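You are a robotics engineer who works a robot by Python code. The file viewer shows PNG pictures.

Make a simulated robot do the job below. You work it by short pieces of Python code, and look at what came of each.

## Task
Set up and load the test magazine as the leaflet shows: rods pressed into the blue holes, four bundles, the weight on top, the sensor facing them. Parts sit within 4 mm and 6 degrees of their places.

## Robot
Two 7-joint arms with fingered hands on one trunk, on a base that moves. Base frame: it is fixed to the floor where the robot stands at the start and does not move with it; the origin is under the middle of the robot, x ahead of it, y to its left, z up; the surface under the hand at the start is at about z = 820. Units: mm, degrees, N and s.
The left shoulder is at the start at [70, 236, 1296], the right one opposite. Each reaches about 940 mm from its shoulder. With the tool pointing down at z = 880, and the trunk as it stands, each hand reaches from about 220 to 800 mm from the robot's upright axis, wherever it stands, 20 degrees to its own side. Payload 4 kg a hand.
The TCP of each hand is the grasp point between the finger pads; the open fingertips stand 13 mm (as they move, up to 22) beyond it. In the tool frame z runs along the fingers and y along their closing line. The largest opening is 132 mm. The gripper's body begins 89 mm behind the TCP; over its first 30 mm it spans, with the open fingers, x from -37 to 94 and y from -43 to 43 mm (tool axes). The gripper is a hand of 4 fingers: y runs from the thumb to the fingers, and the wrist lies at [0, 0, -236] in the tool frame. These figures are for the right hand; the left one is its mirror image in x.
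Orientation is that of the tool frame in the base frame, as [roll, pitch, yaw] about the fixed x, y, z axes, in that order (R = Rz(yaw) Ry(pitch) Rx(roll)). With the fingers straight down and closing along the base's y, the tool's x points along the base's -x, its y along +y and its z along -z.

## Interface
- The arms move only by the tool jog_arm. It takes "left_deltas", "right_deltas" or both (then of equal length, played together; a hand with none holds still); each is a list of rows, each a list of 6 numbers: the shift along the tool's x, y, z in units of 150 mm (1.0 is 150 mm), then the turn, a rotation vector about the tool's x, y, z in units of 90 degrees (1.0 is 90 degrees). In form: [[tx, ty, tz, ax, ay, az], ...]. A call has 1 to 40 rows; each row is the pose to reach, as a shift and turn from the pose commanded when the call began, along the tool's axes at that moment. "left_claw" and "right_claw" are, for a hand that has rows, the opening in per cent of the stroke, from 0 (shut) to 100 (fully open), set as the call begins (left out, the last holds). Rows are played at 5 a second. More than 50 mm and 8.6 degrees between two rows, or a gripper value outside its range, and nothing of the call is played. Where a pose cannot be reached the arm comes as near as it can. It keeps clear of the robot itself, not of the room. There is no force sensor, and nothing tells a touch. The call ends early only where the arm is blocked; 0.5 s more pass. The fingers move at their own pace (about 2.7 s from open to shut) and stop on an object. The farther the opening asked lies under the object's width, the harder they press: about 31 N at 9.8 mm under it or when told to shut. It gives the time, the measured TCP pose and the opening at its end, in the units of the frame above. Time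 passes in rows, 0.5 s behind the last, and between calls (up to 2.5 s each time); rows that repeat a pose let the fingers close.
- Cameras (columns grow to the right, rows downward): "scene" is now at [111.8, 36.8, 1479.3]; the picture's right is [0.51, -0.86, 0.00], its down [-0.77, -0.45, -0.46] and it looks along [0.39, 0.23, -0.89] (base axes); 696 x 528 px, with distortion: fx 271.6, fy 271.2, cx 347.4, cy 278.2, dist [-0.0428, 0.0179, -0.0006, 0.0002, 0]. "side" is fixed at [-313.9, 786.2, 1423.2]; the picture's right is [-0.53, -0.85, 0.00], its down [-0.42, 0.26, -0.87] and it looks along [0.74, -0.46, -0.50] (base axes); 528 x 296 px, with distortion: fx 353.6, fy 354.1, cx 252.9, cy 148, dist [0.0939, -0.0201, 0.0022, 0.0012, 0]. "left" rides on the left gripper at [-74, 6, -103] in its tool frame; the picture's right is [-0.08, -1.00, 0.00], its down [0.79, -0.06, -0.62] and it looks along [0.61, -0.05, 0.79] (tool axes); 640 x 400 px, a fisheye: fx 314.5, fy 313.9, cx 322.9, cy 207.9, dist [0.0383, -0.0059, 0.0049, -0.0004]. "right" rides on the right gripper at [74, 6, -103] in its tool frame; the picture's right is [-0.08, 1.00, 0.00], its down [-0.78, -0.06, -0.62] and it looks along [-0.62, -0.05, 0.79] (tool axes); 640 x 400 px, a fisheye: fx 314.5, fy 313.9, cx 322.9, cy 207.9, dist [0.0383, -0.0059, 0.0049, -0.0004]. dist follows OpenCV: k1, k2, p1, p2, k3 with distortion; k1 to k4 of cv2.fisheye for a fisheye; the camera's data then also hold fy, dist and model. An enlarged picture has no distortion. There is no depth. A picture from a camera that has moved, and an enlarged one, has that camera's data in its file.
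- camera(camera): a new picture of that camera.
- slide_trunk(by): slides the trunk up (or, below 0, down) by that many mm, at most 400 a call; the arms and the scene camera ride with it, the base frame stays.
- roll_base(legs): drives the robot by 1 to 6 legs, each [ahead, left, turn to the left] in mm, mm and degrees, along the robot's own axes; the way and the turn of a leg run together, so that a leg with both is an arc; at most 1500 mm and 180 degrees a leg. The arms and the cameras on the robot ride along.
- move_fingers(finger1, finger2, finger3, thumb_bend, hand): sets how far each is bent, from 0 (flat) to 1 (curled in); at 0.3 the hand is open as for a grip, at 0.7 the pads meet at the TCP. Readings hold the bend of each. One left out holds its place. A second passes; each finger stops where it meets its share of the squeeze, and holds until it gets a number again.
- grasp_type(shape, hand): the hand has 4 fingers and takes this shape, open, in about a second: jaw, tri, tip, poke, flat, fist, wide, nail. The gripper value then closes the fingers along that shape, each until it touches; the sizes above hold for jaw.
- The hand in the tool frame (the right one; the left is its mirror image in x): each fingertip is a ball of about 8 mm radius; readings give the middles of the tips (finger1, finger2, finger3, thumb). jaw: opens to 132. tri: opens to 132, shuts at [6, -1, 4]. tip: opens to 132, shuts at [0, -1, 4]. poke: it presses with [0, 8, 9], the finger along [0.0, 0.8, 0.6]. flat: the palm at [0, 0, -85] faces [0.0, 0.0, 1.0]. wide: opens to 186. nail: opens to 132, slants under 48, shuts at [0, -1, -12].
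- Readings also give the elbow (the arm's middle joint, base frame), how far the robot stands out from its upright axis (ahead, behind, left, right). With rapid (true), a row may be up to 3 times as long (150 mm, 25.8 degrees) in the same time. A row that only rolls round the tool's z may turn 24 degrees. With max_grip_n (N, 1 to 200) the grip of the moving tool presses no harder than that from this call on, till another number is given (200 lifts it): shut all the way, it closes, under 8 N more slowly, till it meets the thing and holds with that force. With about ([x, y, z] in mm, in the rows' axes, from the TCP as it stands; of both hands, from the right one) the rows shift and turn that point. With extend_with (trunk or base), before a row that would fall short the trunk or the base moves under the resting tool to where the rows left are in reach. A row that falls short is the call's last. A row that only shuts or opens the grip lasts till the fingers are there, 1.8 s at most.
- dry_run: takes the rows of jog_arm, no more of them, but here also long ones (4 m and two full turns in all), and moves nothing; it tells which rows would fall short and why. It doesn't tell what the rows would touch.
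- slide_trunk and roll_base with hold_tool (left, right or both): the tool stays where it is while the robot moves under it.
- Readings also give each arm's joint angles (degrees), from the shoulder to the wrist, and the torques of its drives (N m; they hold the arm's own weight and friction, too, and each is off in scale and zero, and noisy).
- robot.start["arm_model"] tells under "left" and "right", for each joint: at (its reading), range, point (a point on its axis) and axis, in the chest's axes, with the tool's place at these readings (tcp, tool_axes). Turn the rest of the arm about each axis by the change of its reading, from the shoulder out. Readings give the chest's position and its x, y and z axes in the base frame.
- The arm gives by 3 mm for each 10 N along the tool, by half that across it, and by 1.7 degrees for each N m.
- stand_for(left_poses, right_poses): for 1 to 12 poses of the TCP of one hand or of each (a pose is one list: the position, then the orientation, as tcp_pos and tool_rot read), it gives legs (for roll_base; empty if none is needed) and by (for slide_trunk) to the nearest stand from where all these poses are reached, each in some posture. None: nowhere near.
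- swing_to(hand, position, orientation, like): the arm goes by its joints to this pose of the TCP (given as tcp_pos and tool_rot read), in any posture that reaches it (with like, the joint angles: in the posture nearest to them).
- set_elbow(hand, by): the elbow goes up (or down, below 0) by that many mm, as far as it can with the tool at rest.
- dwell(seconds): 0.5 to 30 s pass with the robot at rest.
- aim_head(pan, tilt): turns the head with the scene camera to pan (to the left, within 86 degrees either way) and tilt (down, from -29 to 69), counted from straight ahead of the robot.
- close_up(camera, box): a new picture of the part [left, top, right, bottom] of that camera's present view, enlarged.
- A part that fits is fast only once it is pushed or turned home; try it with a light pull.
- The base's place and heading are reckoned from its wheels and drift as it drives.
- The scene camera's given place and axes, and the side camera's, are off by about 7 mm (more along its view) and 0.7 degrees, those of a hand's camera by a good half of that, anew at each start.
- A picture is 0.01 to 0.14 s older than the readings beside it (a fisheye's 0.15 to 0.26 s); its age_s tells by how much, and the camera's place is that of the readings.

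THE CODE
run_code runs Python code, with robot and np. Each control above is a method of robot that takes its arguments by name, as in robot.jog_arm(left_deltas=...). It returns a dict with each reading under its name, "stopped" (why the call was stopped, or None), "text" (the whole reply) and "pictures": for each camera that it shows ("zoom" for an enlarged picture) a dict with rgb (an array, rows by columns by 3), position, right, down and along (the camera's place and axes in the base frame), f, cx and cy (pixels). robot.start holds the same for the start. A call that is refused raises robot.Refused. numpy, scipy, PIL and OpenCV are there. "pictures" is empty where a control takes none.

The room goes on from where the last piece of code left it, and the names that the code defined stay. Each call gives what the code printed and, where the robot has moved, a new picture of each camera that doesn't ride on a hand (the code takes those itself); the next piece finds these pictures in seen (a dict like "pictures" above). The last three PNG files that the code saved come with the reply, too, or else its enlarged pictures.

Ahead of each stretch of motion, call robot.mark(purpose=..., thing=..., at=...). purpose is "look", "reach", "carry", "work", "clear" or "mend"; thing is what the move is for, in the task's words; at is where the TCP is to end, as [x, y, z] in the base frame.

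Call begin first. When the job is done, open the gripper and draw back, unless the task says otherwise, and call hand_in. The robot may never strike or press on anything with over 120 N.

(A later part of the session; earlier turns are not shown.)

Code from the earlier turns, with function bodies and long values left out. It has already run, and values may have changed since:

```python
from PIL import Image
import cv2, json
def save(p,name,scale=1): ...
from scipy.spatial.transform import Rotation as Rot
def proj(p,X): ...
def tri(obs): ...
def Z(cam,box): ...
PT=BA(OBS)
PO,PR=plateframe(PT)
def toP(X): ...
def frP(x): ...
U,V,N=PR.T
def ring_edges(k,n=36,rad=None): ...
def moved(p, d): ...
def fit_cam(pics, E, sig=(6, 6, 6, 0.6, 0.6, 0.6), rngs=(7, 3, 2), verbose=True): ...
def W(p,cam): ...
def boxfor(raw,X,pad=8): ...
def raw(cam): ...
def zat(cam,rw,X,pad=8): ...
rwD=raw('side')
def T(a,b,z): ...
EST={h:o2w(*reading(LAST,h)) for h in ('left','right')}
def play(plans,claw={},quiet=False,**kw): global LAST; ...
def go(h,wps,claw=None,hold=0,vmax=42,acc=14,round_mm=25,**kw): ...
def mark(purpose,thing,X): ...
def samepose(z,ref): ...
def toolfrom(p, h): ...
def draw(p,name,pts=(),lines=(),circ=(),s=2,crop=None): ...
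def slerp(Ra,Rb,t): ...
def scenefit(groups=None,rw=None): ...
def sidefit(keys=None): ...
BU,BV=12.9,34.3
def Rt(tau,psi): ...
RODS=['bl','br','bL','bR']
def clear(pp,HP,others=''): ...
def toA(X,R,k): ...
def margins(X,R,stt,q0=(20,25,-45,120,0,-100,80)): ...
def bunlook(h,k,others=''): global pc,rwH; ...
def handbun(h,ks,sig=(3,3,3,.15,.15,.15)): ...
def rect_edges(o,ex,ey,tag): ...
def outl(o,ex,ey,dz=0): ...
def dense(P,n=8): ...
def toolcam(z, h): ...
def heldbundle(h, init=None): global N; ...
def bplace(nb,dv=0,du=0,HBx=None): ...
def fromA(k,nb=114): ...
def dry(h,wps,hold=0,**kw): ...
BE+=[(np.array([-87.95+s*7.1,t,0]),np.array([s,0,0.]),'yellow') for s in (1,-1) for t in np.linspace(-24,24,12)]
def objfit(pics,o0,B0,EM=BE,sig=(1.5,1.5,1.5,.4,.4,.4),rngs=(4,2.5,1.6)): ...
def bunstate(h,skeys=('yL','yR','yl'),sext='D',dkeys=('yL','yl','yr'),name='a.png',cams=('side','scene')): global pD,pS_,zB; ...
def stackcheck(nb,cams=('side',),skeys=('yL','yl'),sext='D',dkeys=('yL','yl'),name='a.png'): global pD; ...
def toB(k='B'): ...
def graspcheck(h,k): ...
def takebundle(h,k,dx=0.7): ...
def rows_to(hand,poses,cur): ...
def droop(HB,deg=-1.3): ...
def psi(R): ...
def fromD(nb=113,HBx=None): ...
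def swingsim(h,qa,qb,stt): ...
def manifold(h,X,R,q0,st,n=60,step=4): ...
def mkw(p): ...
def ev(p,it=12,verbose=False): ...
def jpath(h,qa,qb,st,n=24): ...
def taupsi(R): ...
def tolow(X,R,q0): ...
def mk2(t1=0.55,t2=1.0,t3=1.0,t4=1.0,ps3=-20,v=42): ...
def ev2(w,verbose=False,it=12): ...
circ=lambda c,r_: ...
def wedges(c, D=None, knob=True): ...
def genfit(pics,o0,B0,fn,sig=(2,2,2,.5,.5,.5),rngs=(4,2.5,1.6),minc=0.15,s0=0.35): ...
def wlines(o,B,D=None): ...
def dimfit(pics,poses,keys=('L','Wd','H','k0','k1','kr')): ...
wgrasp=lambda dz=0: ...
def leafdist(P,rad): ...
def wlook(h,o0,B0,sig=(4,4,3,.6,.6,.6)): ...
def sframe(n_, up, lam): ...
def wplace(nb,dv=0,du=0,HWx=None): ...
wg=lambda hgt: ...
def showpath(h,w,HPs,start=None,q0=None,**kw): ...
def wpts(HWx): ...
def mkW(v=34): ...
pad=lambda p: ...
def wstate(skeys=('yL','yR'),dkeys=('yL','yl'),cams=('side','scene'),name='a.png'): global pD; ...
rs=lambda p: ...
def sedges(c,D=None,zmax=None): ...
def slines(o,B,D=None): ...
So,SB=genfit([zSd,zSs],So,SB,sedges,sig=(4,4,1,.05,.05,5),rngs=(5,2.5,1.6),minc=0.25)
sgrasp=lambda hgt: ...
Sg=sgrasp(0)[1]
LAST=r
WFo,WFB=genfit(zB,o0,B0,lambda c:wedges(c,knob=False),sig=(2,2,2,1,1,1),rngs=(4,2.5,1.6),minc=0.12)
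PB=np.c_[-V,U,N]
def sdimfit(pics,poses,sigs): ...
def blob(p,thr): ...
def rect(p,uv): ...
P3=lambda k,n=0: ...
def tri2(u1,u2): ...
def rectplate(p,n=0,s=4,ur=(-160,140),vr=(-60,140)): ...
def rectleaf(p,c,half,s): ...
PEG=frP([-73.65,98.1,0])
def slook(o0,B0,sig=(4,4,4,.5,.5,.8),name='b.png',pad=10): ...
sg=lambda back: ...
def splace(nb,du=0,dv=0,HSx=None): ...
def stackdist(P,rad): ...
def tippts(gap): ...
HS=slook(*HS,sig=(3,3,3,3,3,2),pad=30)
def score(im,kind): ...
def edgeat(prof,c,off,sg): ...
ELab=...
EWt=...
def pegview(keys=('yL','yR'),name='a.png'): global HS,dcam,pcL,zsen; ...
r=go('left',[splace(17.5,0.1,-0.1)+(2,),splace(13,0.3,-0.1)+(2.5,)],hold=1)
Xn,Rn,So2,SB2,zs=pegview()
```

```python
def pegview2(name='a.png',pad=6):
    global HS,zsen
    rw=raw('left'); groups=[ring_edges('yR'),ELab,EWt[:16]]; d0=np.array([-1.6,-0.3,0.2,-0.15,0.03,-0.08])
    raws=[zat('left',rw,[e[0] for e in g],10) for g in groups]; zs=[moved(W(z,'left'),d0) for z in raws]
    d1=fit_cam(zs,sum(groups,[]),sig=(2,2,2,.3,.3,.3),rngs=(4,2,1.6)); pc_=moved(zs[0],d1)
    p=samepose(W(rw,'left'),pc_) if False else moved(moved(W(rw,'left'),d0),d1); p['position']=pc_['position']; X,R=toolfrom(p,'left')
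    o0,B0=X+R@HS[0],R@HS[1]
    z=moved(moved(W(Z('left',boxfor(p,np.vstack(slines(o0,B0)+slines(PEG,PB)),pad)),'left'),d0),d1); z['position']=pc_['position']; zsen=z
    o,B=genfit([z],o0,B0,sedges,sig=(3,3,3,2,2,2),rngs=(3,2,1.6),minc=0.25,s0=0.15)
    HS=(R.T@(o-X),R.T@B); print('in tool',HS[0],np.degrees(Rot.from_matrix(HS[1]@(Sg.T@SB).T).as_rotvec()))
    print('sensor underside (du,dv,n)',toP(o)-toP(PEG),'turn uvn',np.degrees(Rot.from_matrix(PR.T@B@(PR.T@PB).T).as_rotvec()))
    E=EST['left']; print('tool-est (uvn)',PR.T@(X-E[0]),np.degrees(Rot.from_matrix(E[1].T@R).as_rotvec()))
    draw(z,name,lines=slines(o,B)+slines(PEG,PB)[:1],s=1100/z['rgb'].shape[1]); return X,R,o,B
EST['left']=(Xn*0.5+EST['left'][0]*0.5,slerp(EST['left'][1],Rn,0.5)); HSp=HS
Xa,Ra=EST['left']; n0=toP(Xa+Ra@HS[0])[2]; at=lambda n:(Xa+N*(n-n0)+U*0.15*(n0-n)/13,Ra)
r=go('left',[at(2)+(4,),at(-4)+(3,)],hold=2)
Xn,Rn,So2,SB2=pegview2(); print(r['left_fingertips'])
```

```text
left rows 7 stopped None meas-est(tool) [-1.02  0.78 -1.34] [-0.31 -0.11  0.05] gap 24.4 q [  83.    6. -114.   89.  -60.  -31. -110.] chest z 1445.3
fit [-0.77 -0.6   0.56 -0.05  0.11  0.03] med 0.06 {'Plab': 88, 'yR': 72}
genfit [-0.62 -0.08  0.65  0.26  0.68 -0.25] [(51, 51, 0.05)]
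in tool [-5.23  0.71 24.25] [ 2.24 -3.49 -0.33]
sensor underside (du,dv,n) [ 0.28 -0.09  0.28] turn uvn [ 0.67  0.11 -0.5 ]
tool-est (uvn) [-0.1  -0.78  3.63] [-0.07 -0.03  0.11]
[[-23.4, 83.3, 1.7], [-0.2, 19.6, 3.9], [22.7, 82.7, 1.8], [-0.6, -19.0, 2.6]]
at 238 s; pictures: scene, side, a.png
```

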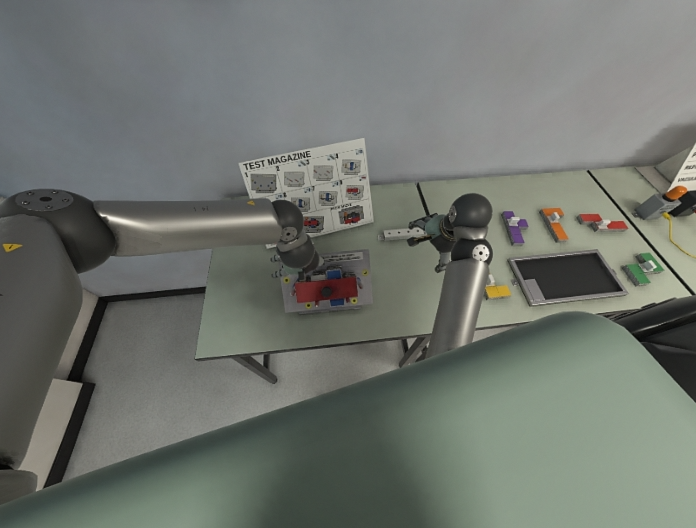

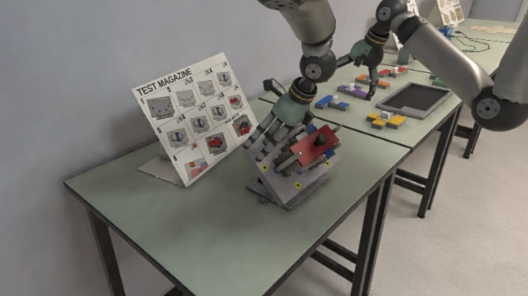

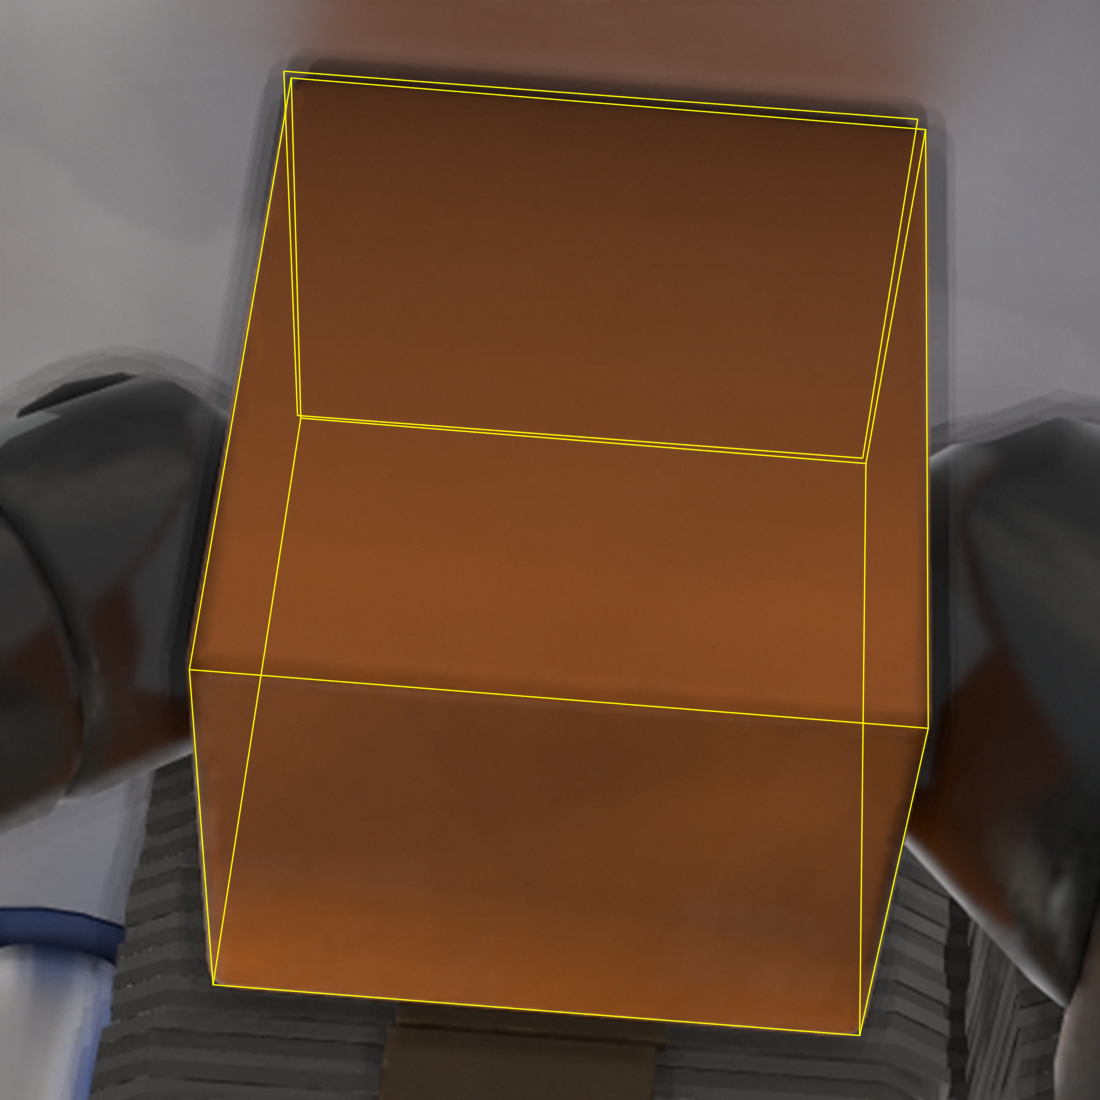

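```python
r=go('left',[at(-6.8)+(2,)],hold=1)
Xn,Rn,So2,SB2=pegview2('b.png')
nn=-6.8+ (PR.T@(Xn-EST['left'][0]))[2]; print('neutral at',nn)
r=go('left',[at(nn+3.3)+(4,)],hold=2)
Xn,Rn,So3,SB3=pegview2(); print(r['left_fingertips'])
```

```text
left rows 3 stopped None meas-est(tool) [-0.55  0.66 -3.5 ] [-0.01 -0.11  0.05] gap 25.3 q [  83.    6. -114.   88.  -59.  -31. -111.] chest z 1446.1
fit [-1.09 -0.99 -0.71  0.57  0.21  0.05] med 0.07 {'Plab': 88, 'Pw': 2, 'yR': 72}
genfit [-0.02 -0.3   0.54  0.02  0.19  0.09] [(50, 51, 0.05)]
in tool [-5.1   1.03 23.73] [ 2.28 -3.68 -0.41]
sensor underside (du,dv,n) [0.13 0.27 0.87] turn uvn [ 0.8   0.28 -0.51]
tool-est (uvn) [ 0.1  -0.41  6.47] [-0.29  0.04  0.16]
neutral at -0.3329062433895995
left rows 5 stopped None meas-est(tool) [-2.37  1.99  1.7 ] [ 0.   -0.   -0.13] gap 24.9 q [  83.    6. -113.   90.  -60.  -31. -110.] chest z 1446.7
fit [-0.68 -0.19  0.13 -0.06  0.11 -0.06] med 0.07 {'Plab': 88, 'Pw': 1, 'yR': 72}
genfit [ 1.17  0.3  -0.93 -0.63 -2.5   0.21] [(48, 48, 0.03)]
in tool [-4.23  0.68 24.94] [ 1.72 -1.18 -0.72]
sensor underside (du,dv,n) [ 0.16 -0.05  1.88] turn uvn [-1.83  0.42  0.06]
tool-est (uvn) [-0.27  0.5  -1.33] [ 0.28  0.17 -0.06]
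[[-23.4, 83.3, 1.7], [0.0, 18.6, 4.0], [22.7, 82.7, 1.8], [-0.2, -18.2, 3.0]]
at 240 s; pictures: scene, side, b.png, a.png
```

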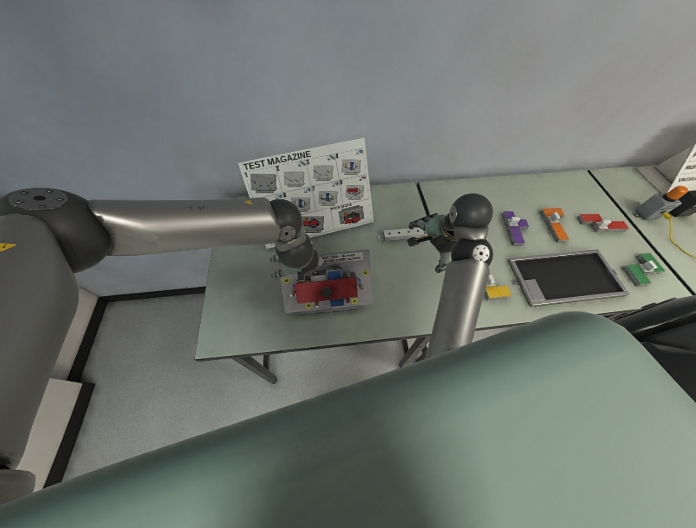

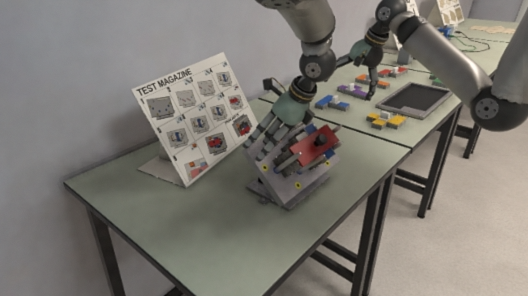

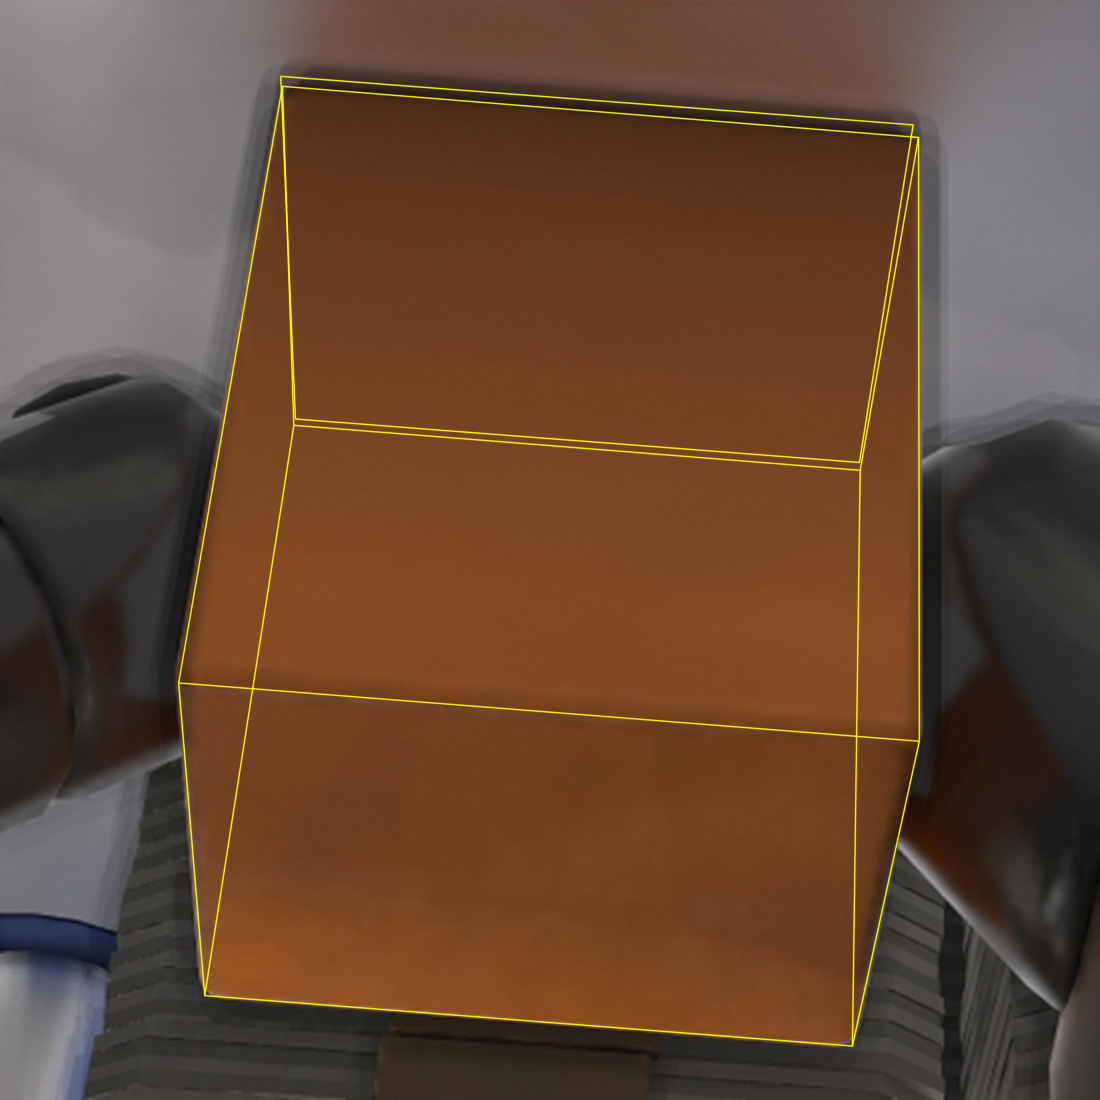

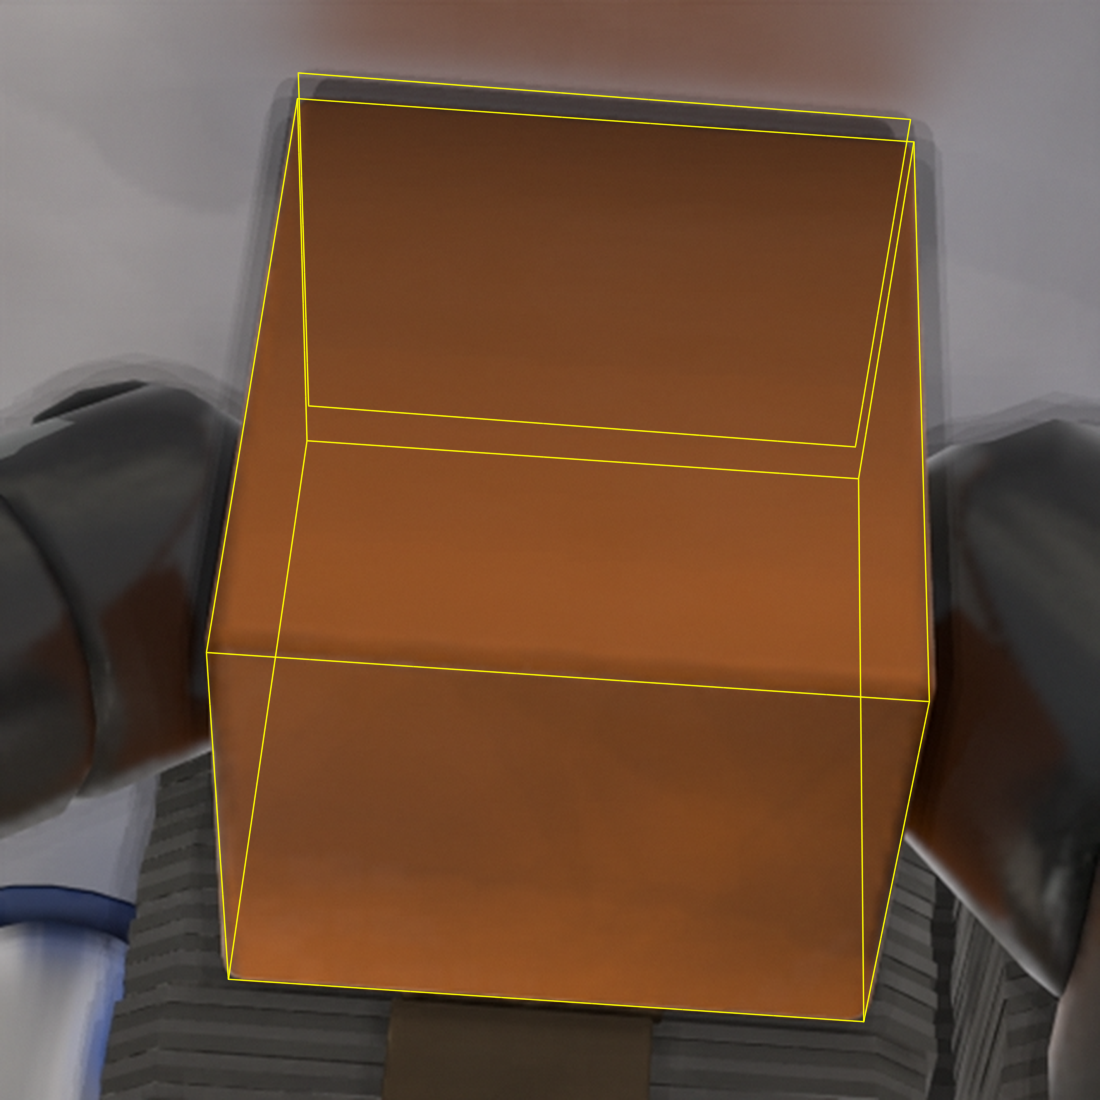

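```python
r=go('left',[at(-2)+(4,),at(-9.3)+(3,)],hold=2)
Xn,Rn,So2,SB2=pegview2('b.png'); print(r['left_fingertips'])
rw=raw('left'); p=W(rw,'left')
ze=zat('left',rw,np.array([PEG+U*a+V*b for a in (-17,17) for b in (6,18)]),2); Image.fromarray(np.clip(ze['rgb']*1.8,0,255).astype('uint8')).resize((1100,1100),Image.LANCZOS).save('a.png')
pD=sidefit(['yl']); zz=samepose(zat('side',rwD,np.vstack(slines(PEG,PB)),6),pD); draw(zz,'c.png',lines=slines(PEG,PB),s=2)
```

```text
left rows 6 stopped None meas-est(tool) [-1.33  1.89 -4.2 ] [ 0.19 -0.11  0.05] gap 25.8 q [  83.    6. -114.   88.  -59.  -31. -111.] chest z 1446.8
fit [-0.61  0.64  0.06  0.05  0.07 -0.02] med 0.07 {'Plab': 86, 'yR': 72}
genfit [-1.18 -0.62  1.76  0.21  2.28 -0.35] [(50, 51, 0.05)]
in tool [-4.97  1.36 22.97] [ 1.84 -3.46 -0.36]
sensor underside (du,dv,n) [0.17 0.7  0.76] turn uvn [ 0.61  0.11 -0.37]
tool-est (uvn) [ 0.16 -0.06  8.1 ] [0.35 0.01 0.03]
[[-23.4, 83.3, 1.7], [-0.5, 20.8, 4.3], [22.7, 82.7, 1.8], [-0.7, -18.0, 1.4]]
fit [ 0.3  -0.01  0.02  0.   -0.01  0.01] med 0.03 {'yl': 36}
at 241 s; pictures: scene, side, b.png, a.png, c.png
```

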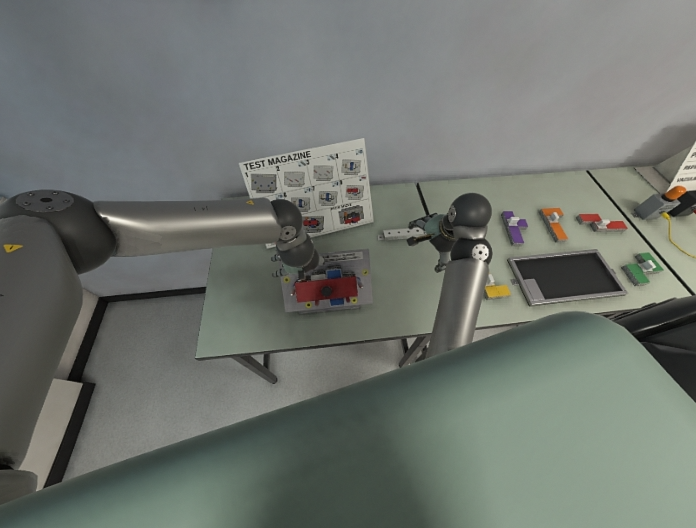

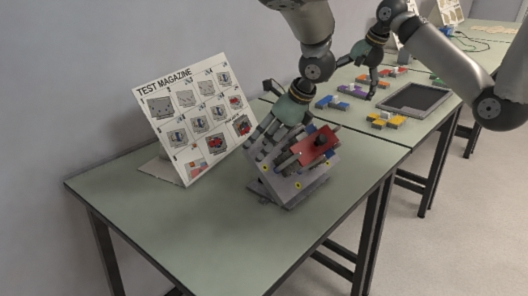

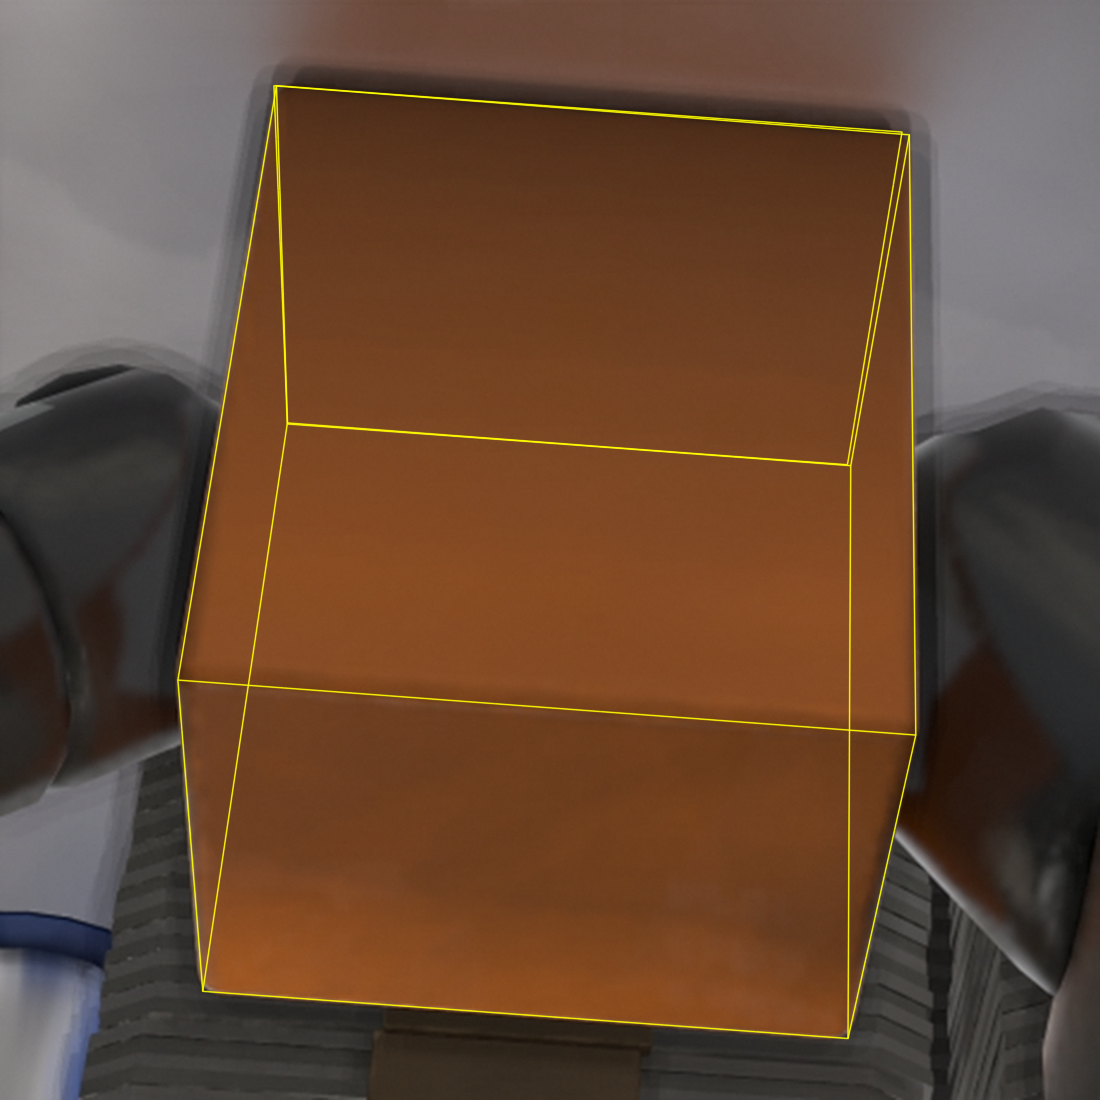

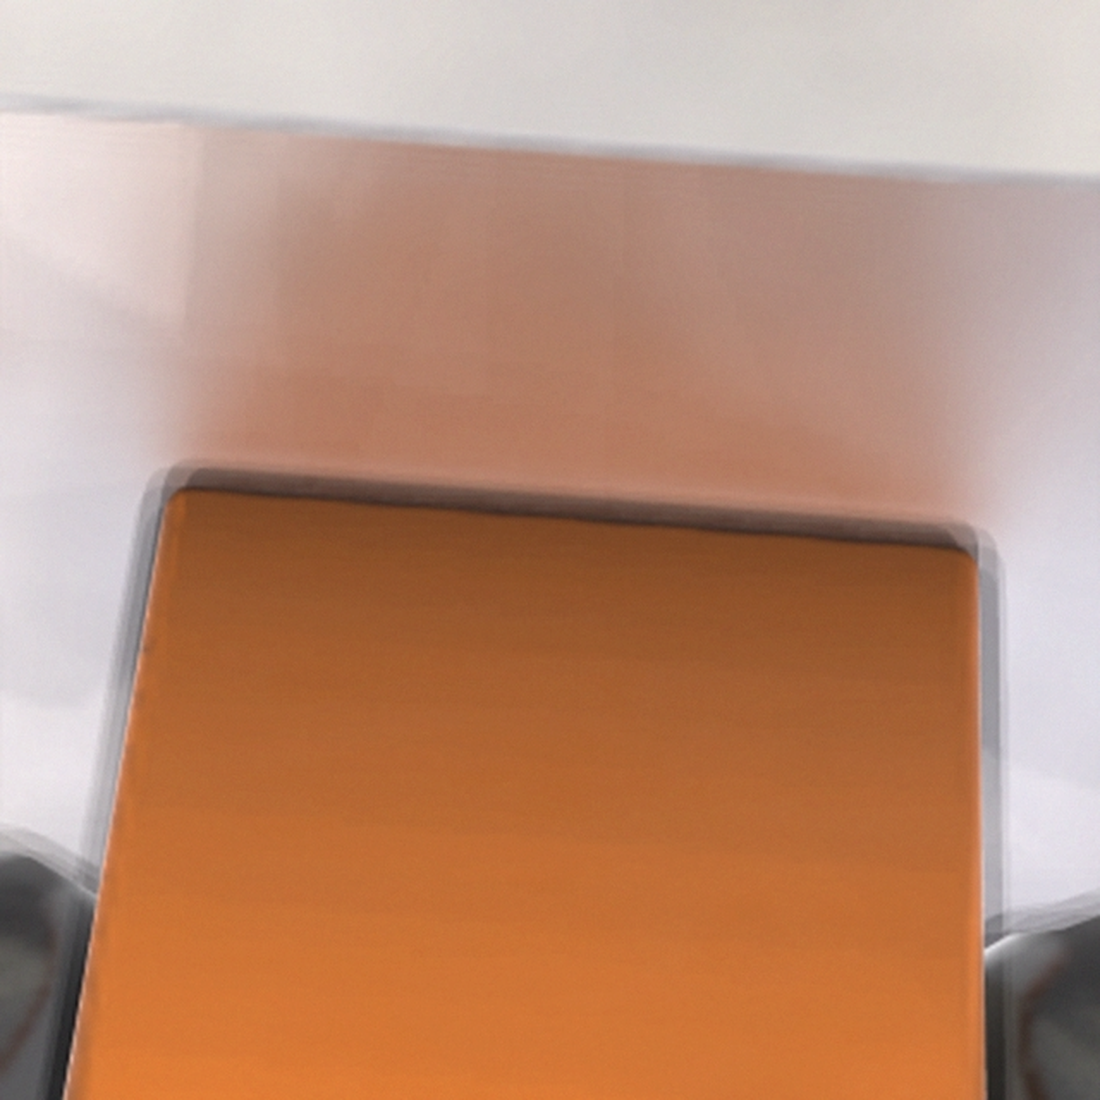

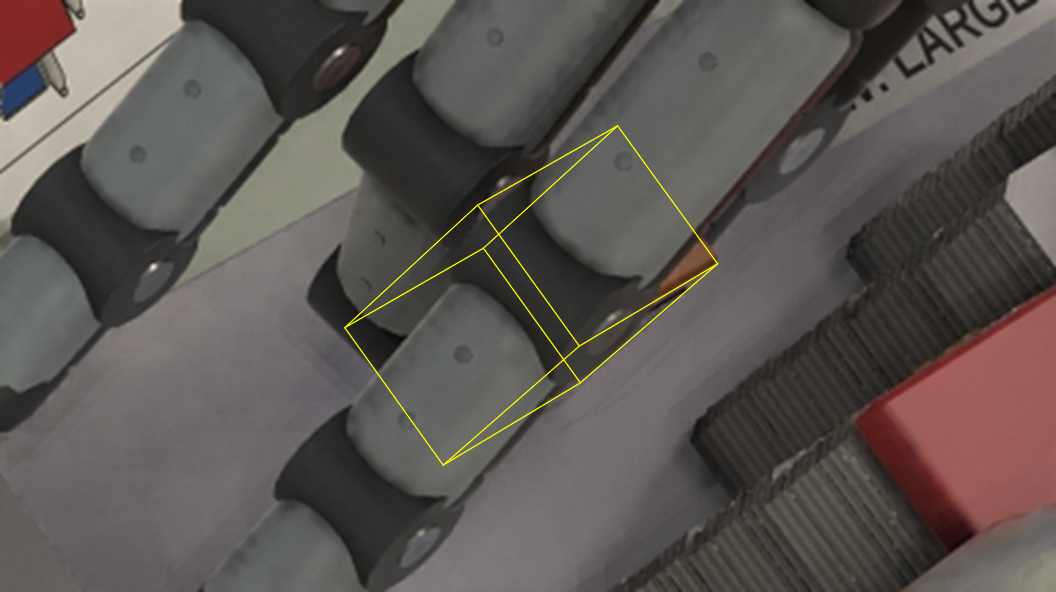

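```python
A=at(-2.0); LEND=(T(400,450,1050),slerp(Ra,Rt(0.3,90),0.6))
wout=[(A[0]+N*25+V*2,Ra,14),(A[0]+N*70+V*10-U*12,Ra),(A[0]+N*85+V*8-U*110,slerp(Ra,LEND[1],0.5)),LEND]
pl,tr=showpath('left',wout,[tippts(46)],start=A); H_=tippts(46); print([round(stackdist(X_+H_[:,:3]@R_.T,H_[:,3])) for X_,R_ in pl])
t=robot.dry_run(left_deltas=rows_to('left',[A]+pl,EST['left']))['text'].split('\n')[0]; print(t)
mark('clear','sensor',LEND[0])
r=play({'left':[at(-5),A]})
r=play({'left':[A]*3},{'left':35}); print(r['left_fingertips'])
if t.startswith('every') and r['left_finger_gap']>40:
    r=play({'left':pl})
```

```text
[-72. 101.  34.] [  83.    6. -113.   89.  -60.  -31. -110.] 0.0 24 132 [(46, 19, 150)] 236
[-72. 102.  47.] [  85.    6. -113.   92.  -62.  -31. -107.] 0.0 22 134 [(49, 32, 161)] 247
[-76. 105.  65.] [  87.    7. -113.   96.  -63.  -30. -104.] 0.0 21 136 [(55, 49, 176)] 262
[-90. 109.  90.] [  92.    9. -115.  102.  -64.  -28. -100.] 0.0 20 141 [(61, 75, 198)] 282
[-126.  109.  100.] [  95.   15. -116.  106.  -62.  -26. -102.] 0.0 22 152 [(58, 85, 206)] 286
[-165.  108.  106.] [  96.   21. -118.  109.  -60.  -24. -107.] 0.0 24 165 [(60, 91, 210)] 291
[-203.  112.  105.] [  97.   27. -118.  109.  -58.  -22. -113.] 0.0 26 176 [(78, 94, 212)] 292
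[-240.  120.   98.] [  97.   32. -118.  106.  -57.  -19. -120.] 0.0 27 185 [(108, 103, 212)] 291
[-273.  127.   93.] [  96.   36. -117.  103.  -56.  -16. -126.] 0.0 28 191 [(137, 117, 212)] 283
[-295.  131.   89.] [  96.   38. -117.  101.  -56.  -14. -130.] 0.0 28 195 [(157, 130, 212)] 280
[-305.  133.   87.] [  96.   39. -116.  100.  -56.  -13. -132.] 0.0 28 196 [(167, 136, 212)] 279
[10, 11, 16, 24, 38, 51, 74, 104, 135, 155, 165]
every row is in reach
left rows 2 stopped None meas-est(tool) [-3.14  1.56 -0.29] [0.19 0.09 0.06] gap 25.6 q [  83.    6. -114.   89.  -59.  -31. -111.] chest z 1445.4
left rows 3 stopped None meas-est(tool) [-4.12  2.15  1.54] [ 0.05 -0.   -0.04] gap 46.7 q [  83.    6. -114.   89.  -59.  -31. -111.] chest z 1446.1
[[-23.2, 102.9, -12.0], [-0.1, 31.6, 4.5], [23.0, 101.1, -10.7], [-0.4, -33.9, 2.8]]
left rows 11 stopped None meas-est(tool) [-1.38  1.55  0.78] [-0.27 -0.21  0.03] gap 46.7 q [  94.   40. -113.  102.  -59.  -15. -132.] chest z 1442.2
at 247 s; pictures: scene, side
```

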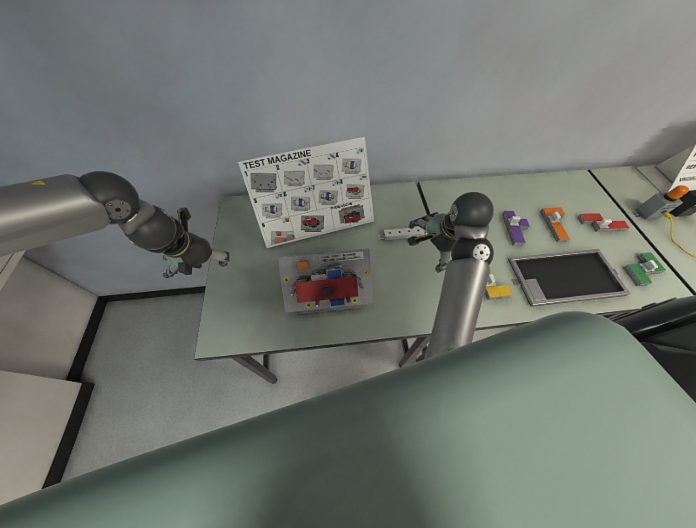

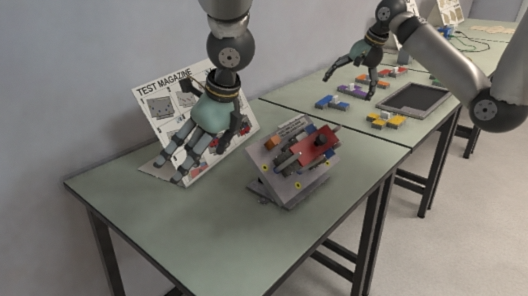

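```python
pD=sidefit(['yL','yl']); rwS,pS=scenefit([sum([ring_edges(k) for k in ('yL','yR','yl','yr')],[])])
ol=np.vstack(slines(PEG,PB)); zS=[samepose(zat('side',rwD,ol,5),pD),samepose(zat('scene',rwS,ol,4),pS[0])]
o,B=genfit(zS,PEG,PB,sedges,sig=(2,2,2,2,2,2),rngs=(3,2,1.6),minc=0.25); print('sensor',toP(o)-toP(PEG),np.degrees(Rot.from_matrix(PR.T@B@(PR.T@PB).T).as_rotvec()))
ol=np.vstack(wlines(WFo,WFB)+slines(PEG,PB)); zB=[samepose(zat('side',rwD,ol,10),pD),samepose(zat('scene',rwS,ol,12),pS[0])]
o2,B2=genfit(zB,WFo,WFB,lambda c:wedges(c,knob=False),sig=(2,2,2,1,1,1),rngs=(4,2.5,1.6),minc=0.12)
print('weight',toP(o2)-[-11.9,34,72],np.degrees(Rot.from_matrix(PR.T@B2@np.diag([-1.,-1,1])).as_rotvec()))
for p,n in zip(zB,'ab'): draw(p,n+'.png',pts=[[PT[k]+104.3*N for k in RODS]],s=1392/p['rgb'].shape[1])
tips=np.array([PT[k]+103*N for k in RODS]); rows=[]
ZT={}
for cam,rw_,pc_ in (('side',rwD,pD),('scene',rwS,pS[0])):
    row=[]
    for k in RODS:
        c=PT[k]+104.3*N; z=samepose(zat(cam,rw_,np.array([c]),14),pc_); ZT[cam,k]=z; uv=proj(z,c)[0]; h=9*z['f']/np.linalg.norm(c-z['position'])
        M=np.float32([[h*2/340,0,uv[0]-h],[0,h*2/340,uv[1]-h]]); im=cv2.warpAffine(np.clip(z['rgb']*1.4,0,255).astype('uint8'),M,(340,340),flags=cv2.WARP_INVERSE_MAP|cv2.INTER_CUBIC); cv2.circle(im,(170,170),3,(255,0,0),-1); row.append(im); ZT[cam,k]=(z,M)
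    rows.append(np.hstack(row))
Image.fromarray(np.vstack(rows)).save('c.png'); print(RODS)
```

```text
fit [ 0.51 -0.33 -0.14  0.03 -0.02 -0.01] med 0.03 {'yL': 36, 'yl': 36}
fit [-1.21 -0.15  0.17 -0.04  0.05 -0.  ] med 0.04 {'yL': 36, 'yR': 36, 'yl': 36, 'yr': 36}
genfit [ 0.43 -0.38  0.51  0.51  0.34  0.45] [(40, 42, 0.12), (48, 51, 0.07)]
sensor [-0.38 -0.43  0.51] [ 0.34 -0.51  0.45]
genfit [ 0.1   0.03  0.17  0.1  -0.05  0.02] [(40, 55, 0.15), (61, 63, 0.1)]
weight [-0.93 -2.65  0.64] [0.24 0.05 0.29]
['bl', 'br', 'bL', 'bR']
at 247 s; pictures: a.png, b.png, c.png
```

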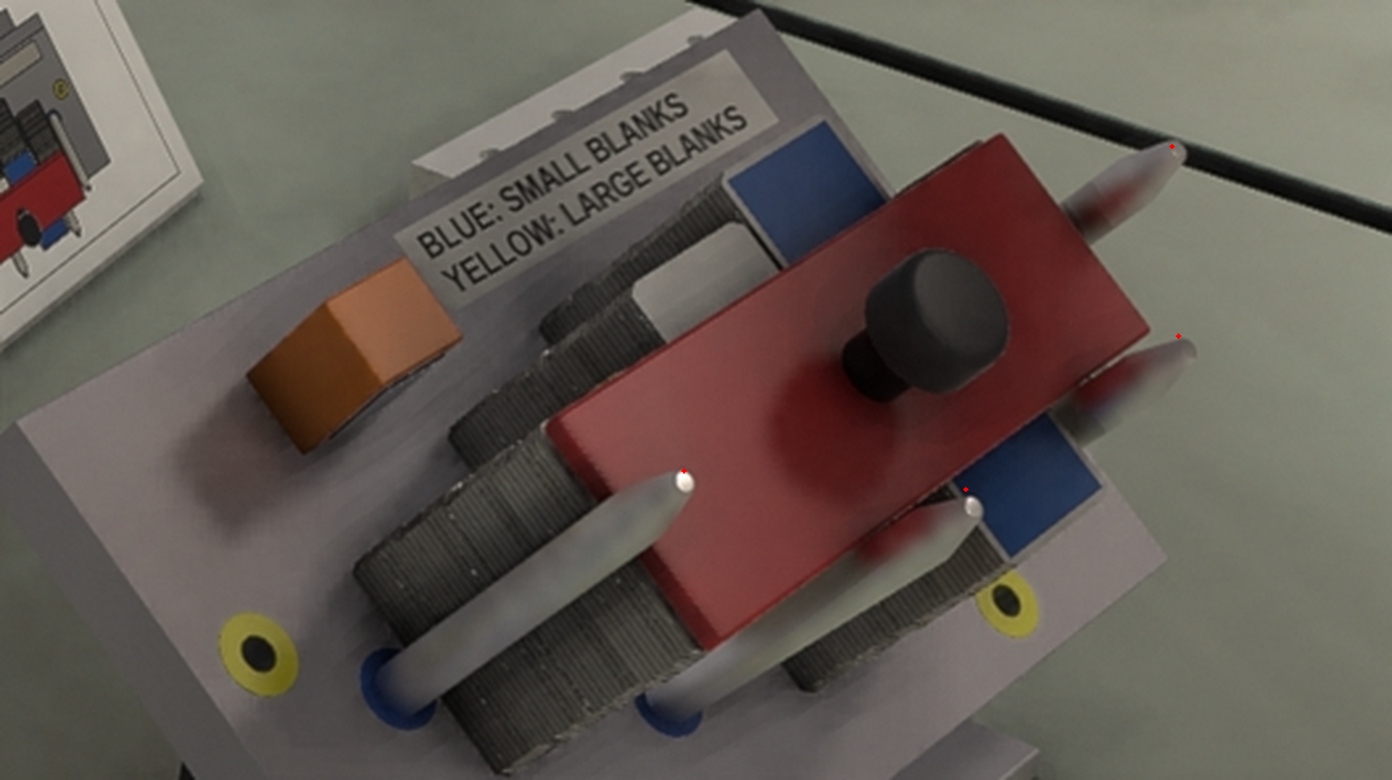

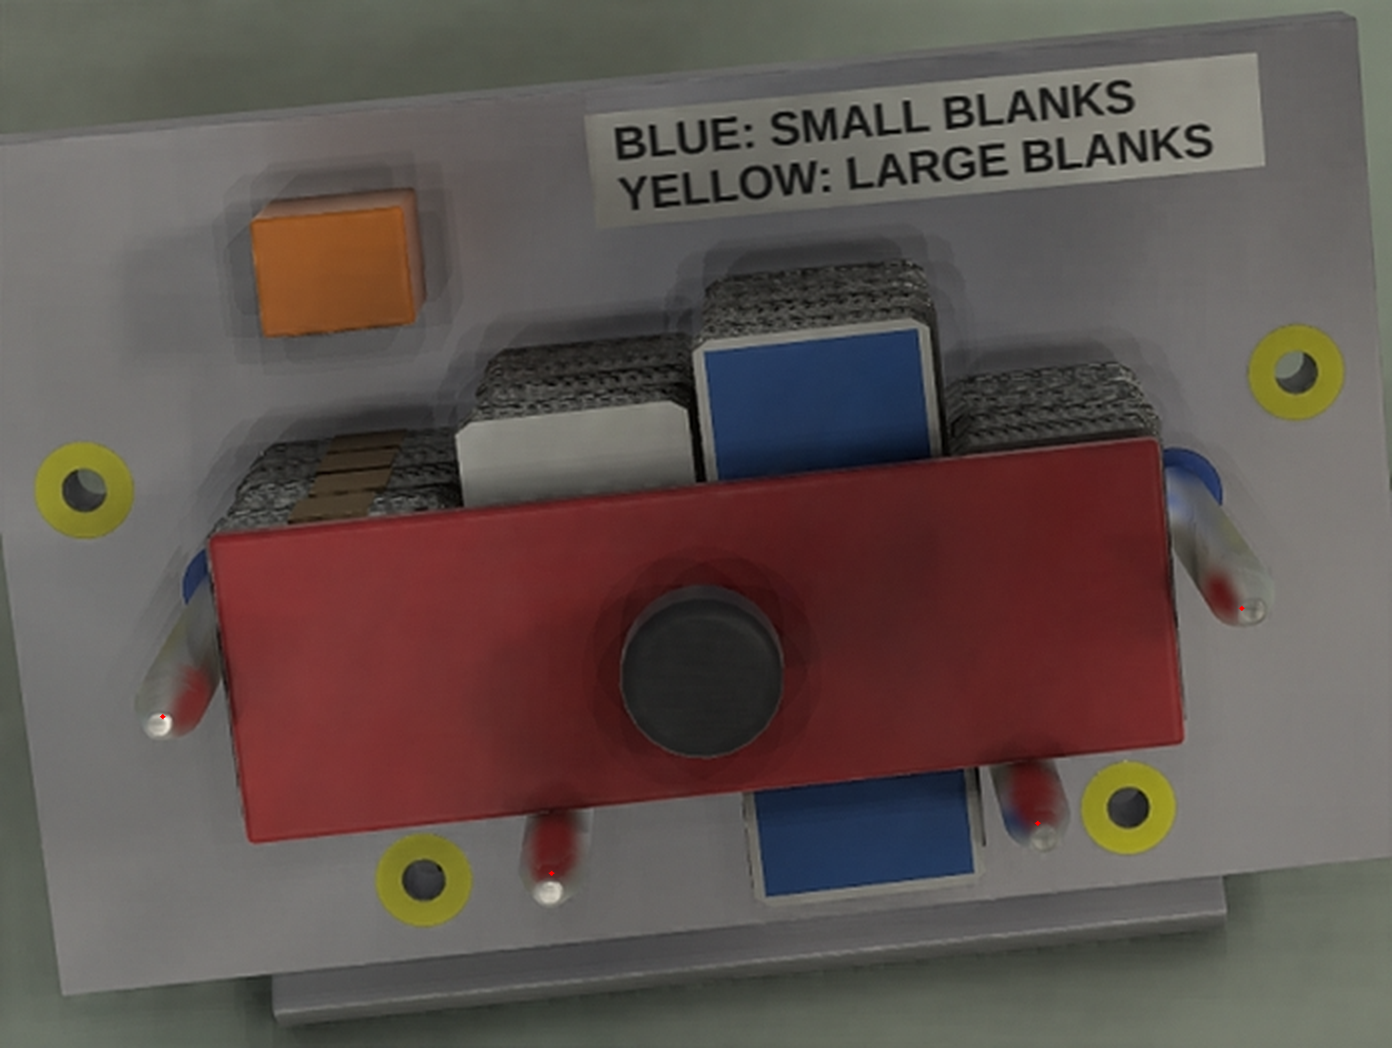

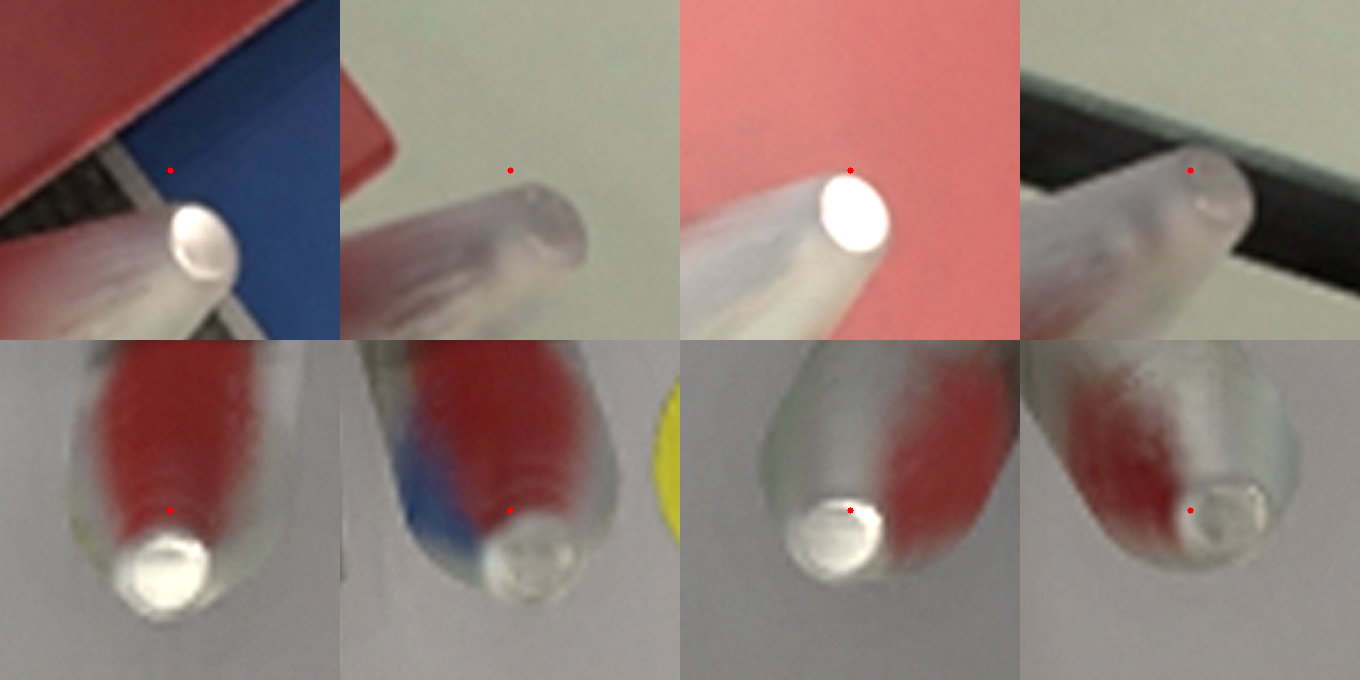

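```python
obs={'bl':((203,243),(167,571)),'br':((550-340,226),(534-340,559)),'bL':((854-680,213),(838-680,537)),'bR':((1214-1020,187),(1226-1020,518))}
for k,(a,b) in obs.items():
    z1,M1=ZT['side',k]; z2,M2=ZT['scene',k]
    X,e=tri([(z1,M1@np.r_[a,1]),(z2,M2@np.r_[b[0],b[1]-340,1])]); d=toP(X)-toP(PT[k]); print(k,np.round(d,1),e,'lean',round(np.degrees(np.arctan(np.hypot(*d[:2])/d[2])),1))
EB4=[e for e in BE if abs(e[0][1])>32]
o,B=objfit(zB,frP([BU,BV,72]),PR.copy(),EM=EB4,sig=(2,2,1,.3,.3,1)); print('top bundle',toP(o)-[BU,BV,72],np.degrees(Rot.from_matrix(PR.T@B).as_rotvec()))
rwl=raw('left'); save(rwl,'a.png',1.5); save(raw('right'),'b.png',1.5); print(LAST['left_finger_gap'],LAST['right_finger_gap'])
```

```text
bl [ -0.5  -3.8 103.5] [0.28, 0.28] lean 2.1
br [  1.1  -3.3 103.2] [0.21, 0.21] lean 1.9
bL [ -0.9  -1.8 103.5] [0.2, 0.2] lean 1.1
bR [  2.1  -1.1 103.2] [0.25, 0.25] lean 1.3
objfit [-1.41  0.58 -1.29 -0.04  0.13  0.81] [(23, 23), (24, 24)]
top bundle [-0.96 -1.74 -0.22] [-0.13  0.52  0.62]
46.7 121.9
at 247 s; pictures: a.png, b.png
```

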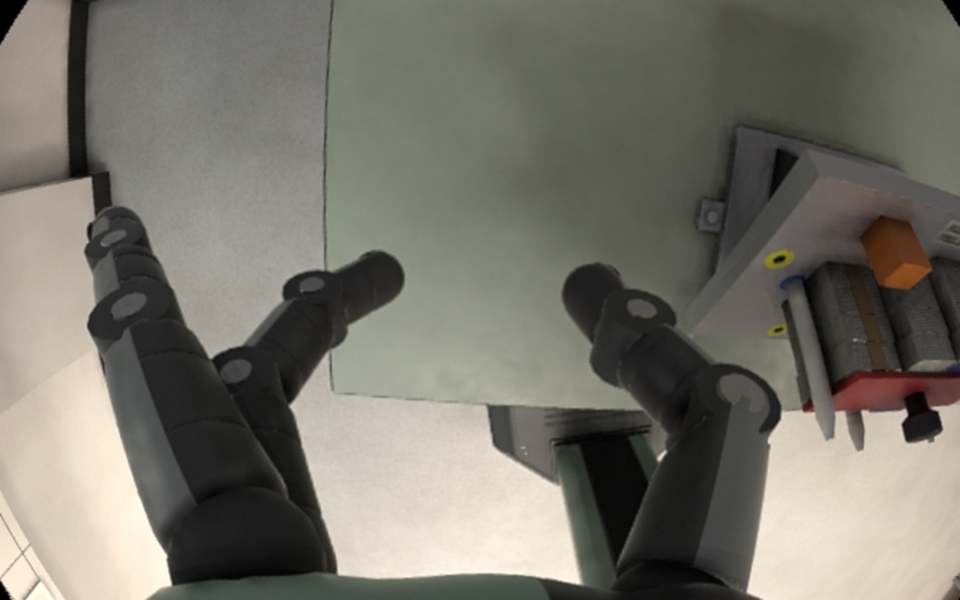

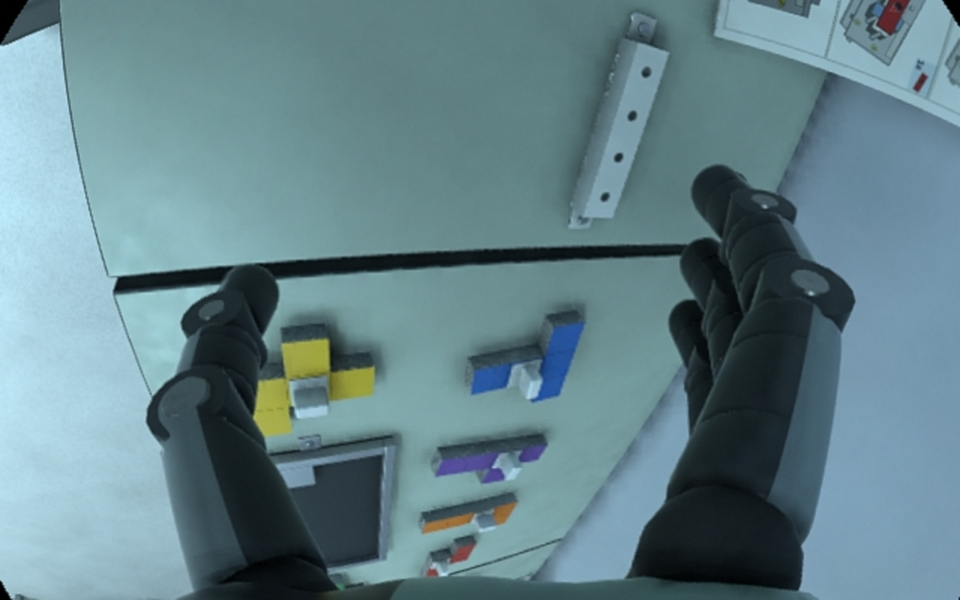

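Request:
hand_in()

```text
Handed in.
```

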